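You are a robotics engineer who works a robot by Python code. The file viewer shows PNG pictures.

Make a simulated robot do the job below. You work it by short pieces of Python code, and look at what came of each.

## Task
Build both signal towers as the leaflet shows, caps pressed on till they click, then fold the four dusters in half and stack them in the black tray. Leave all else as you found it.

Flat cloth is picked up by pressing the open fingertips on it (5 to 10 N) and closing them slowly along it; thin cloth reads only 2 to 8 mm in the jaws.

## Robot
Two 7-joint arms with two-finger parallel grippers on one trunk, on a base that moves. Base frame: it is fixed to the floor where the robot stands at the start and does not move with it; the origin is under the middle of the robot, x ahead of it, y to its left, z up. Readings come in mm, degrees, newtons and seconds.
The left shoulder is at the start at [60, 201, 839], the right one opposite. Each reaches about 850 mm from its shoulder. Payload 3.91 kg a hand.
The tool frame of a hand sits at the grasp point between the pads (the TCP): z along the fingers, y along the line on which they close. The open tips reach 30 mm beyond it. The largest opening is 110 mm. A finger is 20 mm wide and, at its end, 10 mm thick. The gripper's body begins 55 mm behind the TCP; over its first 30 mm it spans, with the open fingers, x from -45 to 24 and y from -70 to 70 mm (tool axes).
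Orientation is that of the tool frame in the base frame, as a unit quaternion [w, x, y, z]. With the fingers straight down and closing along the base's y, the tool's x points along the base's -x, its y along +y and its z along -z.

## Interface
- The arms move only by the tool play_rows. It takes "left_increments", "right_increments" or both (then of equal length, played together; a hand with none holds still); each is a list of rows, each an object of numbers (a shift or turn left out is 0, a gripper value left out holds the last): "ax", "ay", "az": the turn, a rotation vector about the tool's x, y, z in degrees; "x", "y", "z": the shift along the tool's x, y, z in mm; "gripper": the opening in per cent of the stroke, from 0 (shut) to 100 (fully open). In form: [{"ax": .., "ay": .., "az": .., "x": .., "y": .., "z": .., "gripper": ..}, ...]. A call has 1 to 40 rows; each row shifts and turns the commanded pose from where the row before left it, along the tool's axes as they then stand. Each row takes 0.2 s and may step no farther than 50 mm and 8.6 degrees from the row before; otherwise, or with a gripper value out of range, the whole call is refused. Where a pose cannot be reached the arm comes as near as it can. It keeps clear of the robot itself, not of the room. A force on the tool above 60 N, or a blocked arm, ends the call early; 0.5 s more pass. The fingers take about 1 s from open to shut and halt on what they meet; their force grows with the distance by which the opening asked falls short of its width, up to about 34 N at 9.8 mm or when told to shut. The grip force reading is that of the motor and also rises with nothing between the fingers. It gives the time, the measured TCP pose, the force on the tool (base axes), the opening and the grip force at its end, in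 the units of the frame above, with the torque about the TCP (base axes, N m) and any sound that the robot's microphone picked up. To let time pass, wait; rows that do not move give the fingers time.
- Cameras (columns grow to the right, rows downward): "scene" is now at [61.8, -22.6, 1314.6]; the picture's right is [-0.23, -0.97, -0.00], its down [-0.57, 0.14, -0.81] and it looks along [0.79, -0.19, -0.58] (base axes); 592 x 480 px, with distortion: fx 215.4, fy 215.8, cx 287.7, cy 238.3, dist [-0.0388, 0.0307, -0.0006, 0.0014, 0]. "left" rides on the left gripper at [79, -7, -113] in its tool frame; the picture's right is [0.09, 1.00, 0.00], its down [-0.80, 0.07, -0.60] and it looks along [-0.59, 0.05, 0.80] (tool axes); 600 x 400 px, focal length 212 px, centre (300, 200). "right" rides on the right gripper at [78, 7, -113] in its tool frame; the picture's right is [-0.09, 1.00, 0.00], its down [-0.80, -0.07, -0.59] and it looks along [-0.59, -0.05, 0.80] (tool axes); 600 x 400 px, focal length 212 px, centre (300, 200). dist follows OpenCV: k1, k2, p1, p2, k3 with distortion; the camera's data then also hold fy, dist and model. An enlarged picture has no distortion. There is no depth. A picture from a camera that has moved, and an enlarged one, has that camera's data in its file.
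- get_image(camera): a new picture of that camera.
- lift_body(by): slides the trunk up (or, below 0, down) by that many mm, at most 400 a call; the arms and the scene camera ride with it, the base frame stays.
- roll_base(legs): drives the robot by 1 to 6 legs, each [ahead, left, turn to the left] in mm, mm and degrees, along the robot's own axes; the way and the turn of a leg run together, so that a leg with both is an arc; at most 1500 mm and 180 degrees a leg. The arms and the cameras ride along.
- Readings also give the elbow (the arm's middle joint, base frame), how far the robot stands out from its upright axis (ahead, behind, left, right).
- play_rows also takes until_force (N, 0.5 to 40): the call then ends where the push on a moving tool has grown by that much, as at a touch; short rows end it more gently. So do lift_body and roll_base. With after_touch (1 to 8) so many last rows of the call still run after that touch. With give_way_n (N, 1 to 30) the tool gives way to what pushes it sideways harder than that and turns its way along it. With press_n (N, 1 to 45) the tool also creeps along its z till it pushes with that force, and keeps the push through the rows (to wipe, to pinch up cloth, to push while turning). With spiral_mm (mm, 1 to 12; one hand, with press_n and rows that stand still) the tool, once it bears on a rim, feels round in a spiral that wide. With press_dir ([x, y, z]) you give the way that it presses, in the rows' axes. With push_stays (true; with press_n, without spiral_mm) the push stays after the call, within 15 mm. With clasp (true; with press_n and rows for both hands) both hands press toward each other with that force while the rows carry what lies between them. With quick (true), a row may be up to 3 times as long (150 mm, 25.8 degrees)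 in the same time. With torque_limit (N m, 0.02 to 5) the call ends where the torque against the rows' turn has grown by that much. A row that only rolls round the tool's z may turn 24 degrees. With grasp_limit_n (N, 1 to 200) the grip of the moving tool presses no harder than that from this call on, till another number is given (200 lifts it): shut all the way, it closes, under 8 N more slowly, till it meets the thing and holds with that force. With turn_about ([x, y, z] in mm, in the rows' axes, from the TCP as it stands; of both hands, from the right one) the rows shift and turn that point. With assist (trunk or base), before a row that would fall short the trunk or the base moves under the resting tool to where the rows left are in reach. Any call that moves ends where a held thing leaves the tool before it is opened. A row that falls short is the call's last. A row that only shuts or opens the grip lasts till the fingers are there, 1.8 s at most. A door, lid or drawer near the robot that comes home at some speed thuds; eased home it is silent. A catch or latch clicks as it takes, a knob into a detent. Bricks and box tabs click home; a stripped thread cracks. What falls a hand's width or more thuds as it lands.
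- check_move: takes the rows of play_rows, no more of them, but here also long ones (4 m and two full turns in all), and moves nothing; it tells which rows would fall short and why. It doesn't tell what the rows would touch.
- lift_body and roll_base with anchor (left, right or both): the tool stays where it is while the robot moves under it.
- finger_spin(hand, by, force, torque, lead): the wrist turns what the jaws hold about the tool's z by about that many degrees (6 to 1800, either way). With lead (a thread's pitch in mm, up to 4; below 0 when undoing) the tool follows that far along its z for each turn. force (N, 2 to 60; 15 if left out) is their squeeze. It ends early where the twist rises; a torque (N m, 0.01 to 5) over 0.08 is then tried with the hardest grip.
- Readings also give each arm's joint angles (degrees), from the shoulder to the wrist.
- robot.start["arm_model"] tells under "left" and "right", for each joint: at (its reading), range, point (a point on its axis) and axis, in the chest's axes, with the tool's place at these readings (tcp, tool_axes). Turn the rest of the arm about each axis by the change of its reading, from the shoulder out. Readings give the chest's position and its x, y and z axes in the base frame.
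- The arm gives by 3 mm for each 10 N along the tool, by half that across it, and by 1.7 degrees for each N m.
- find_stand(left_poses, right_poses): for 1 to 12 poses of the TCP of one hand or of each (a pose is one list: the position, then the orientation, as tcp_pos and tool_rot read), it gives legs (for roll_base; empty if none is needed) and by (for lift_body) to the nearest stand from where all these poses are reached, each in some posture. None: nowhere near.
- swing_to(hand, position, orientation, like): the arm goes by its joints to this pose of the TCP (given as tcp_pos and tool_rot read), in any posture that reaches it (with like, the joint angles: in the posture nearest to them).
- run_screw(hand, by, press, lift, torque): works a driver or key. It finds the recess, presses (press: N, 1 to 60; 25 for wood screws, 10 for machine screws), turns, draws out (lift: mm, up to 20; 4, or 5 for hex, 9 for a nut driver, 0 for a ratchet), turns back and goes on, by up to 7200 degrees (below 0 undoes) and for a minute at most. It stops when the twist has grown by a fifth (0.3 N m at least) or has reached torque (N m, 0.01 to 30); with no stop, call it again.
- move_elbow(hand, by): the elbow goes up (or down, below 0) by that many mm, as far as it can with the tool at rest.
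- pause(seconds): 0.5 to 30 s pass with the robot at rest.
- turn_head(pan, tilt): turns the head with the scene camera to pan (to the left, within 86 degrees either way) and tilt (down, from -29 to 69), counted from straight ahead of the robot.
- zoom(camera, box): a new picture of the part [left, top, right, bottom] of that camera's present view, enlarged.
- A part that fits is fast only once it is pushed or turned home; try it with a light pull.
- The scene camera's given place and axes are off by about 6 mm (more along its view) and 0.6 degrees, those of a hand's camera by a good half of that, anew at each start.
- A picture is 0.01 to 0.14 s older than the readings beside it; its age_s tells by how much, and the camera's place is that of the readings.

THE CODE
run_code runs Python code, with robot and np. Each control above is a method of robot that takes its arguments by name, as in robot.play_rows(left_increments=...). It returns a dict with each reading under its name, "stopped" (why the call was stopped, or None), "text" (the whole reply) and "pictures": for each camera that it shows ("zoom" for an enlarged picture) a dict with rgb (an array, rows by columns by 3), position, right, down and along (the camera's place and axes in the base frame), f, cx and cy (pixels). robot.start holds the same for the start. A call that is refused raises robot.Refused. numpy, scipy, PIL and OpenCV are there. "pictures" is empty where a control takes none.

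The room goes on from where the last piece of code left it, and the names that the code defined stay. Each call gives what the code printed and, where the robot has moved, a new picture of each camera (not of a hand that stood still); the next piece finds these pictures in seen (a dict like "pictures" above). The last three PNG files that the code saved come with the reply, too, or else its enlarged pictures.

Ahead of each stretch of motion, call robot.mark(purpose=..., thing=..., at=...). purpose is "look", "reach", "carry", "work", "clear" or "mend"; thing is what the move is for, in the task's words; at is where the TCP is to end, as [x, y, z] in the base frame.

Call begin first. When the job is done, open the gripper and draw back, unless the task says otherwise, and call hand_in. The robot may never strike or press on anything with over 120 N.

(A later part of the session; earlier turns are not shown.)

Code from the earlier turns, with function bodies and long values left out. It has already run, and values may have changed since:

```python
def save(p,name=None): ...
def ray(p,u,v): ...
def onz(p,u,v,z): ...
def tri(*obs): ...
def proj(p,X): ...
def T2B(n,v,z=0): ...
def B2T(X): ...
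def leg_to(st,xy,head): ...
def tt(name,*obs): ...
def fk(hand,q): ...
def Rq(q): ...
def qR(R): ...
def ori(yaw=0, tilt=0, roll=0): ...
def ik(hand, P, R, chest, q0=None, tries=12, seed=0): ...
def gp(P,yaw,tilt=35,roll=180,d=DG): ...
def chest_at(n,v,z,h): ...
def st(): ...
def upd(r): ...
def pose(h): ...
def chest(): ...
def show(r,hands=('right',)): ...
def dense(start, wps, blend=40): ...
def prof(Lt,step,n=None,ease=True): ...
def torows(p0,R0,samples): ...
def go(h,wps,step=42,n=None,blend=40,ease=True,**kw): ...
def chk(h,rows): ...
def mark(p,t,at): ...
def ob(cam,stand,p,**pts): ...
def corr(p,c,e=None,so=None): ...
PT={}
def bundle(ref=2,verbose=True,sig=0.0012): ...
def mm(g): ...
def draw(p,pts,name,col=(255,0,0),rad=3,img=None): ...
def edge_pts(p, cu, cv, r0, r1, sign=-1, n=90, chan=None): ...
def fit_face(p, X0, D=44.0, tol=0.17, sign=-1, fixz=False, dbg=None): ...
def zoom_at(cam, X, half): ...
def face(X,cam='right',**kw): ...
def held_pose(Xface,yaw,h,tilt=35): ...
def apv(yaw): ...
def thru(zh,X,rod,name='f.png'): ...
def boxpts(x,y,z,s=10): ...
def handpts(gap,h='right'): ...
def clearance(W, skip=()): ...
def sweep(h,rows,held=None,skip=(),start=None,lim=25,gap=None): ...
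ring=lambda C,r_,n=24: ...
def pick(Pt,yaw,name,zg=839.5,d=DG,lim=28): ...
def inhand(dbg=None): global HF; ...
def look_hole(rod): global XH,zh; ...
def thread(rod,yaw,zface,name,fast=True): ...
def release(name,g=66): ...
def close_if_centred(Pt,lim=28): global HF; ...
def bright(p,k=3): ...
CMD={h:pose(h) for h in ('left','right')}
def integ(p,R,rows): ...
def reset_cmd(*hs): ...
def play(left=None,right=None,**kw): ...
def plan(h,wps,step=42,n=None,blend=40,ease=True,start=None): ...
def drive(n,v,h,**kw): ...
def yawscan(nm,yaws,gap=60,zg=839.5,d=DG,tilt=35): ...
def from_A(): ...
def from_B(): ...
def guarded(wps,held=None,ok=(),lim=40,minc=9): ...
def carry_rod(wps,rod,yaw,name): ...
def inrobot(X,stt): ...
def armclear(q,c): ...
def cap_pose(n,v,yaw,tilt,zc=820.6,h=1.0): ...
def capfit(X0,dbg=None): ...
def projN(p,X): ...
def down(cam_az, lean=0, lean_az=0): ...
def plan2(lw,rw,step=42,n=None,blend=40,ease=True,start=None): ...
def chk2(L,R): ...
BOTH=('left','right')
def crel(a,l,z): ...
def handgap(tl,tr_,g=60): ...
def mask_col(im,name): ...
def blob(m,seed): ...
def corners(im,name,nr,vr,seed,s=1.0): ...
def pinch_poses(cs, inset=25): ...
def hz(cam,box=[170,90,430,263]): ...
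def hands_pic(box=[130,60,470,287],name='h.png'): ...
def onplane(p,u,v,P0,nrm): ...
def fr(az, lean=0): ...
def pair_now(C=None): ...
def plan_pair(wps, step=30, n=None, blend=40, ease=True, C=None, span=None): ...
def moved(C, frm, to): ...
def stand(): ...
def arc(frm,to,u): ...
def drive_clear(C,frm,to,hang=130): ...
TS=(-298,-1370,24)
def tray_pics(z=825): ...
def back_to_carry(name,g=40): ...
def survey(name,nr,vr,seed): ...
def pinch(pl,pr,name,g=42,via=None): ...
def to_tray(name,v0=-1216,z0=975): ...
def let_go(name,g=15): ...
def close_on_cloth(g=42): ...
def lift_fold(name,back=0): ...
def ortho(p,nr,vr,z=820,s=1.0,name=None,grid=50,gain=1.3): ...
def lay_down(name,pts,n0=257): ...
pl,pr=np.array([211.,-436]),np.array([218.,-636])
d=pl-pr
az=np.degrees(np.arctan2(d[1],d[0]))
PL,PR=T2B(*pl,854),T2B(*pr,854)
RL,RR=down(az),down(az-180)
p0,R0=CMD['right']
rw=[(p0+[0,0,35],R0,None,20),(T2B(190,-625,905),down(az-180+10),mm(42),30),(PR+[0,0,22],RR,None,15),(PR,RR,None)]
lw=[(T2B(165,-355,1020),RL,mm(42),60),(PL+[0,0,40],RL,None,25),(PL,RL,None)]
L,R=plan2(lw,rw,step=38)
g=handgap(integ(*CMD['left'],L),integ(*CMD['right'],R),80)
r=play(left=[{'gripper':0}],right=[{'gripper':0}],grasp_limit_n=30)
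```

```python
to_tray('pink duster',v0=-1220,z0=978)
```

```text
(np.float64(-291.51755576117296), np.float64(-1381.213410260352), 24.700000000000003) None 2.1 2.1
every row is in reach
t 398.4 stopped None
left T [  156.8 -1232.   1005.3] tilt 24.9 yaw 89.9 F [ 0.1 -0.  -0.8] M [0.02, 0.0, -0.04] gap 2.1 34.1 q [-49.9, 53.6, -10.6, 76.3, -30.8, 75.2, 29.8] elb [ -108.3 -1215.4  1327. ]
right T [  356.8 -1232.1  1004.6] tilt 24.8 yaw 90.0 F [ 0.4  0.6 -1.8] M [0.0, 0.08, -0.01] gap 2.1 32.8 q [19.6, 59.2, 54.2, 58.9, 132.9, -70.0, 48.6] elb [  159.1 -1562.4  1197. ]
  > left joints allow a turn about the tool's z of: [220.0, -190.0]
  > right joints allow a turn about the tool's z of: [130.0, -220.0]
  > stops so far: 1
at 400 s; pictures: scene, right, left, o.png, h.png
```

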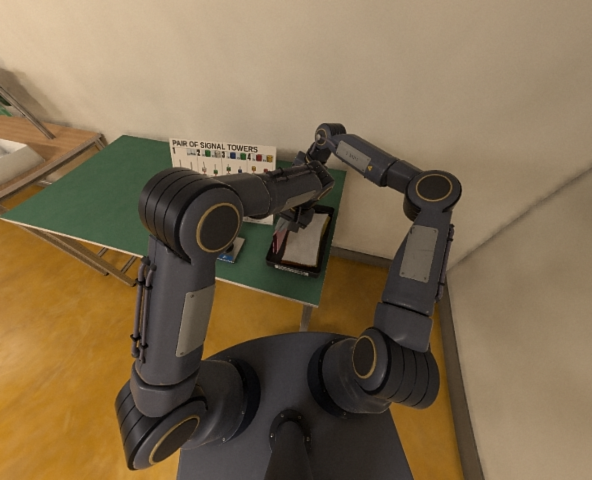

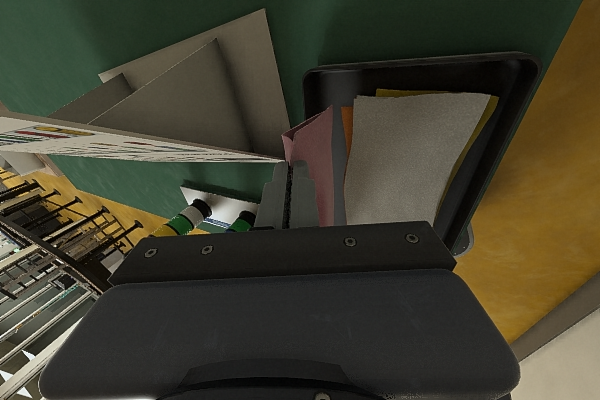

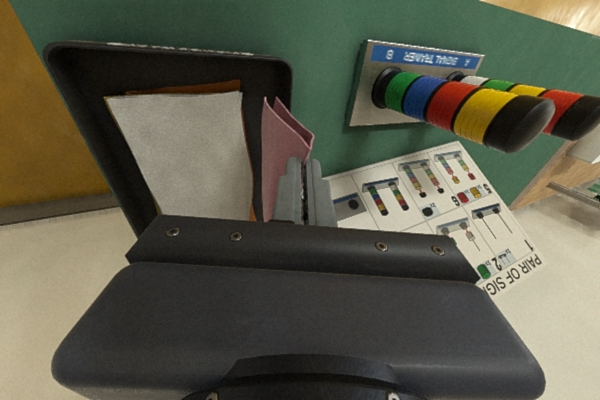

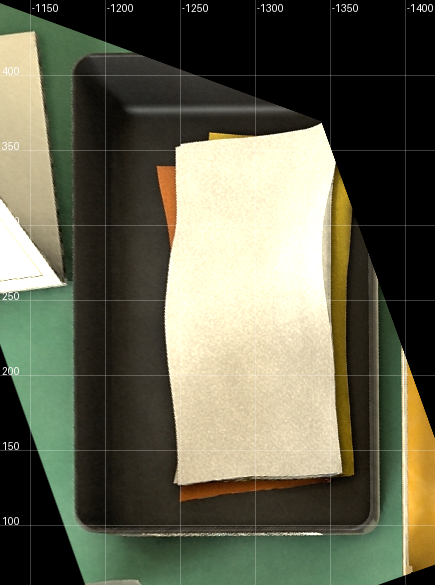

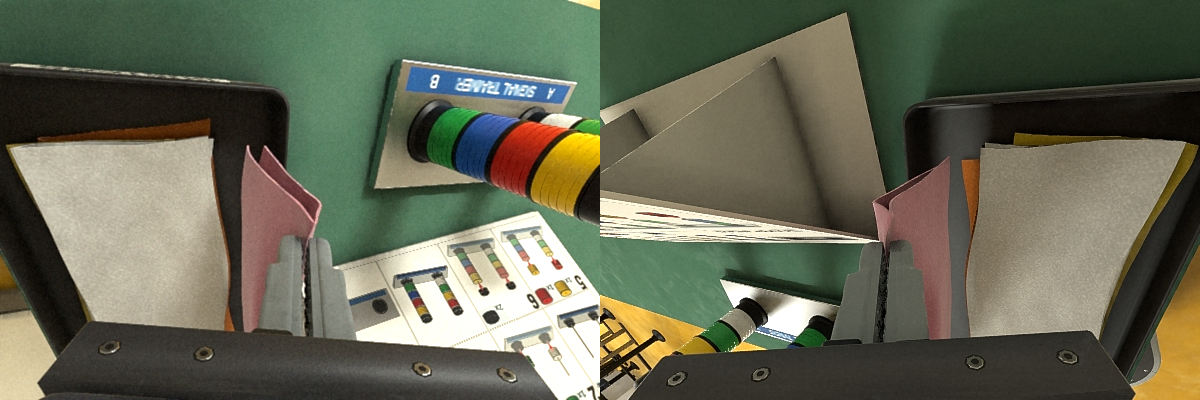

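```python
lay_down('pink duster',[(-1229,952),(-1301,901),(-1344,854)],n0=258)
```

```text
every row is in reach
t 409.1 stopped None
left T [  157.9 -1355.3   880.8] tilt 24.9 yaw 89.8 F [ 0.   0.  -0.7] M [0.02, -0.01, -0.04] gap 2.1 33.5 q [-56.5, 74.8, -7.7, 65.9, -27.4, 70.9, 42.2] elb [  -63.4 -1303.   1244. ]
right T [  358.3 -1356.8   881.1] tilt 24.7 yaw 89.9 F [ 0.3  1.  -1.4] M [-0.05, 0.07, 0.0] gap 2.1 32.6 q [40.7, 61.1, 52.9, 74.8, 130.5, -56.9, 38.8] elb [  150.1 -1661.5  1155. ]
  > left joints allow a turn about the tool's z of: [230.0, -160.0]
  > right joints allow a turn about the tool's z of: [150.0, -220.0]
  > stops so far: 1
at 411 s; pictures: scene, right, left, h.png
```

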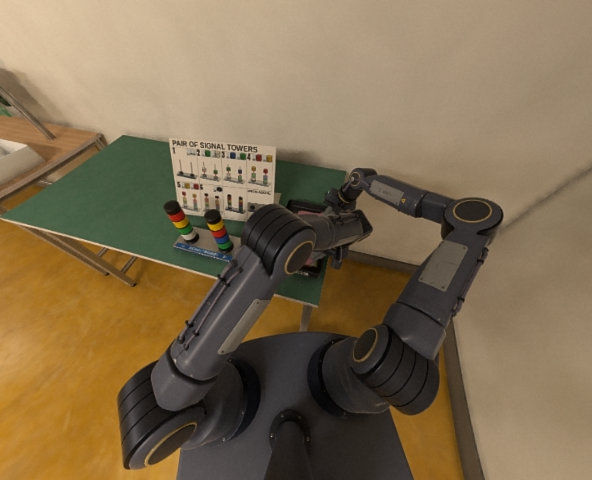

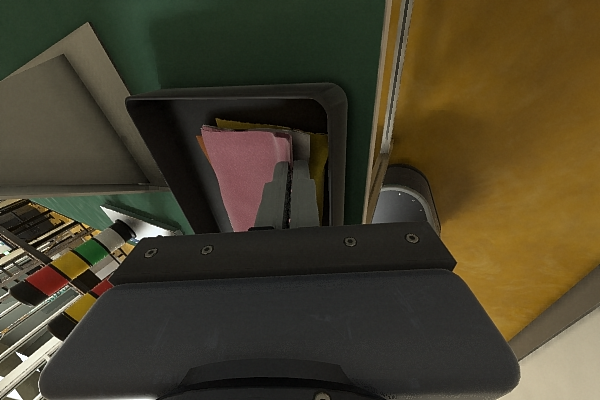

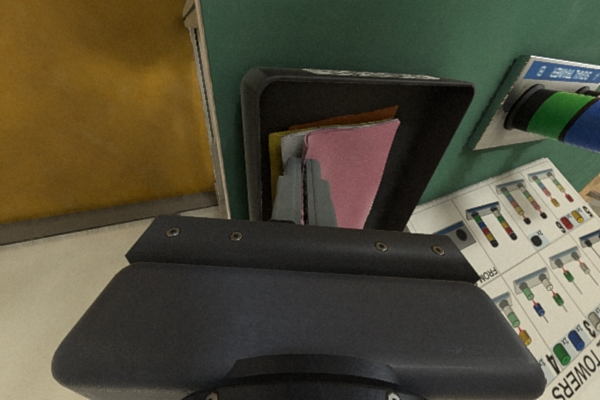

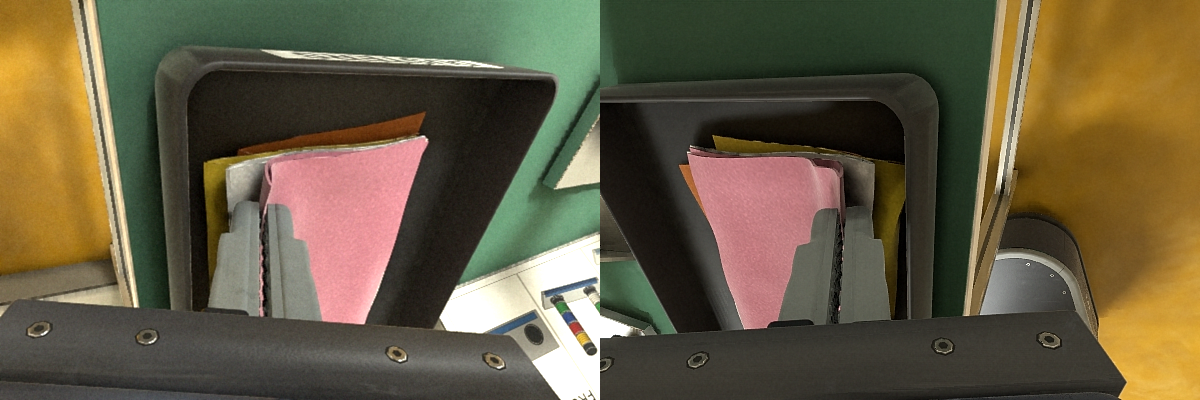

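```python
let_go('pink duster')
```

```text
t 412.2 stopped None
left T [  158.2 -1355.    881.1] tilt 24.9 yaw 90.3 F [ 0.1  0.1 -0.5] M [0.01, -0.0, 0.0] gap 15.1 0.1 q [-56.5, 75.0, -7.8, 65.6, -27.2, 71.3, 42.4] elb [  -62.4 -1303.2  1243. ]
right T [  358.3 -1356.5   881.1] tilt 24.8 yaw 89.9 F [ 0.4  1.1 -1.4] M [-0.05, 0.08, 0.02] gap 15.1 0.1 q [40.7, 61.1, 52.9, 74.7, 130.6, -57.0, 38.8] elb [  150.1 -1661.5  1155. ]
  > left joints allow a turn about the tool's z of: [230.0, -160.0]
  > right joints allow a turn about the tool's z of: [150.0, -220.0]
  > stops so far: 1
at 414 s; pictures: scene, right, left, h.png, t.png
```

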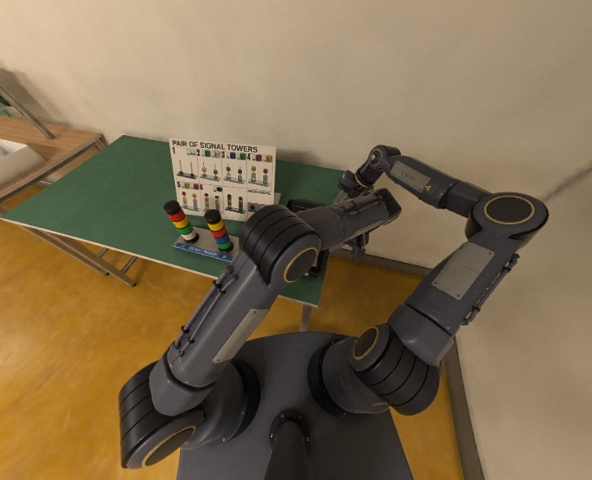

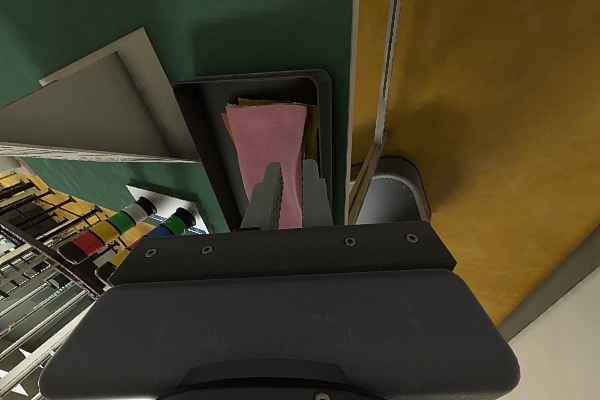

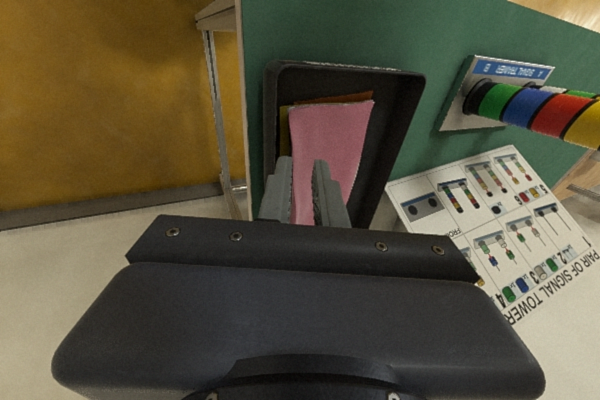

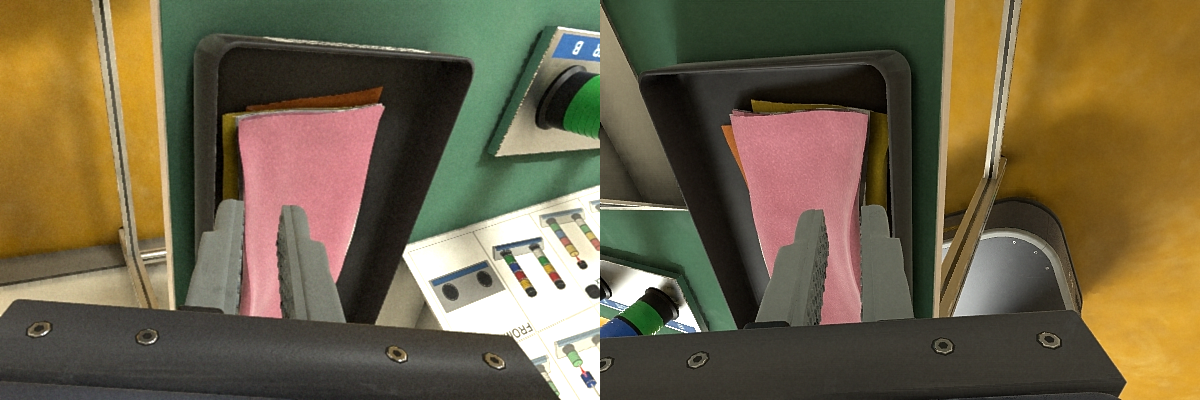

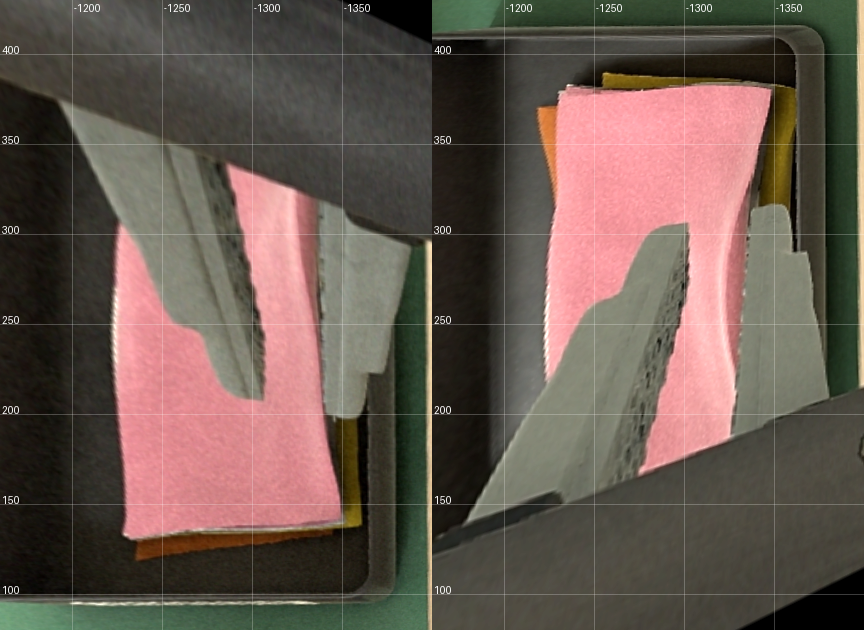

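```python
hd=stand()[2]
PL,PR=crel(270,270,1110),crel(330,-250,1110)
lw=[(T2B(80,-1270,1060),down(150,10,-90),mm(70),70),(PL,down(100+hd),100)]
rw=[(T2B(280,-1440,1060),down(-15,10,-90),mm(70),70),(PR,down(-60+hd),100)]
L,R=plan2(lw,rw,step=40);assert chk2(L,R);sweep('left',L,lim=60);sweep('right',R,lim=60)
g=handgap(integ(*CMD['left'],L),integ(*CMD['right'],R),100);print(g);assert min(g)>40
mark('clear','dusters in the black tray',PR);r=play(left=L,right=R);show(r,BOTH)
zf1=zoom_at('scene',T2B(255,-1280,840),170);save(bright(zf1,1.4),'a.png')
zf2=zoom_at('scene',T2B(123,-935,920),150);save(bright(zf2,1.3),'b.png')
zf3=zoom_at('right',T2B(255,-1280,840),150);save(bright(zf3,1.4),'c.png')
```

```text
every row is in reach
16 rows; near: {}
16 rows; near: {}
[60, 61, 66, 75, 89, 107, 129, 152, 178, 205, 232, 259, 286, 314, 342, 365, 376]
t 418.4 stopped None
left T [ -156.5 -1024.6  1109.7] tilt 0.1 yaw 54.9 F [ 0.5 -0.  -0.5] M [-0.0, 0.06, 0.0] gap 108.8 0.1 q [-21.1, -16.4, -11.5, 118.8, -23.3, 81.6, -65.3] elb [ -461.4 -1080.4  1360. ]
right T [  116.3 -1471.6  1109.1] tilt 0.2 yaw 64.8 F [ 0.1 -0.1 -0.4] M [0.01, 0.02, 0.01] gap 108.1 0.1 q [39.4, -6.3, 43.3, 110.7, 163.9, -75.6, 68.0] elb [ -140.1 -1635.5  1391. ]
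  > left joints allow a turn about the tool's z of: [150.0, -250.0]
  > right joints allow a turn about the tool's z of: [100.0, -240.0]
  > stops so far: 1
at 418 s; pictures: scene, right, left, a.png, b.png, c.png
```

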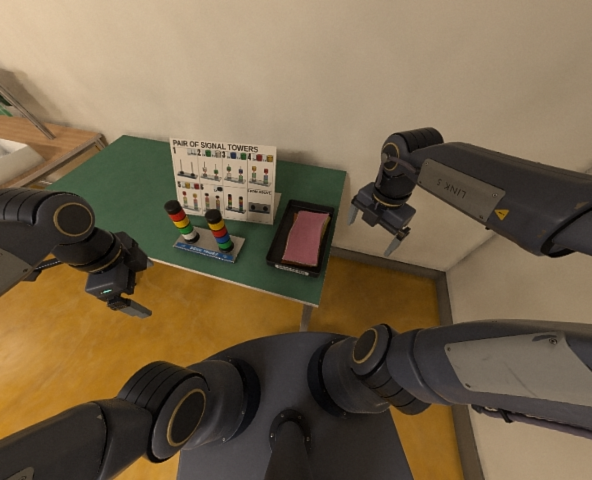

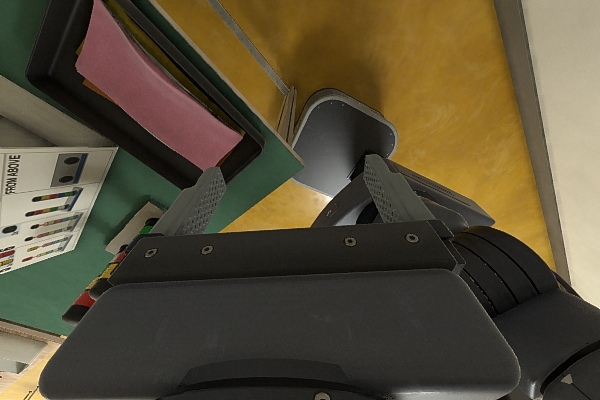

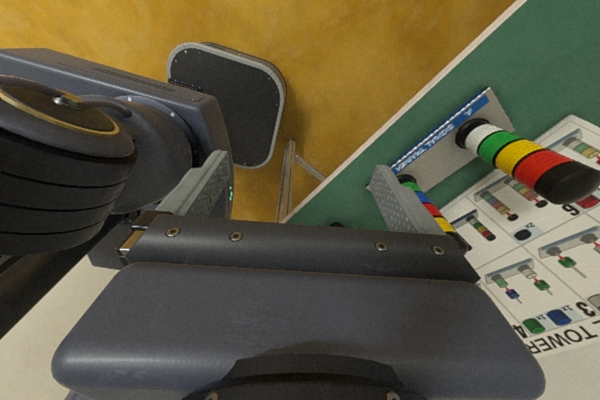

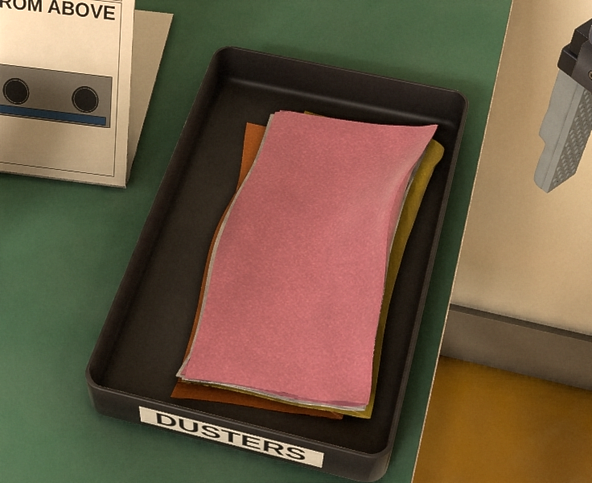

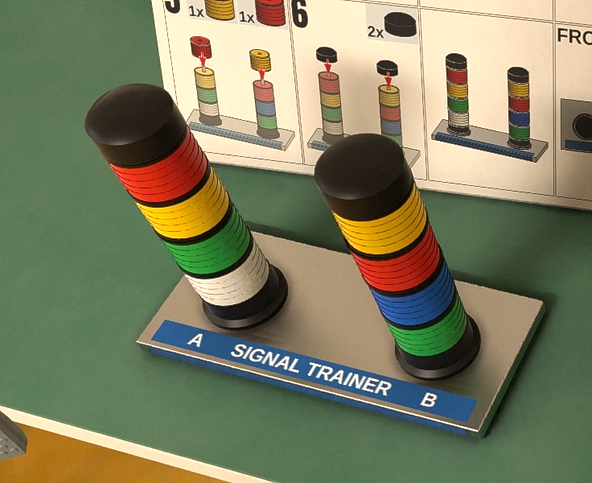

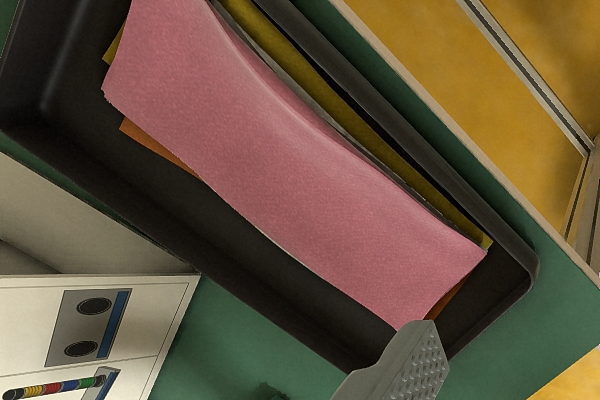

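```python
a=corr(zf1,'scene');c=corr(zf3,'right');b=corr(zf2,'scene')
tt('pink near right',(a,368,403),(c,487,250));tt('pink far left',(a,273,113),(c,104,93))
print('pink far right',[B2T(onz(a,438,125,z)) for z in (840,855)])
print('plate FL',B2T(onz(b,137,340,832)),'was',B2T(PT['pFL']),'BR',B2T(onz(b,543,301,831)),'was',B2T(PT['pBR']))
print('leaflet',B2T(onz(a,126,185,821)),'was',B2T(PT['leafBR']),'tray FL',B2T(onz(a,88,380,856)))
```

```text
pink near right [ 833.4 -944.2  843.9] T [  139.5 -1358.6   843.9] [1.2, 1.2]
pink far left [1036.5 -758.   823.8] T [  383.9 -1231.3   823.8] [0.8, 0.8]
pink far right [array([  393. , -1358.2,   840. ]), array([  378.9, -1358.5,   855. ])]
plate FL [  68.5 -806.4  832. ] was [  66.6 -807.8  833.2] BR [  178.6 -1064.6   831. ] was [  178.4 -1064.6   830.8]
leaflet [  285.5 -1142.1   821. ] was [  284.  -1141.8   821.2] tray FL [   99.8 -1182.4   856. ]
at 418 s; pictures: none, as the robot has not moved
```

Request:
hand_in()

```text
Handed in.
```

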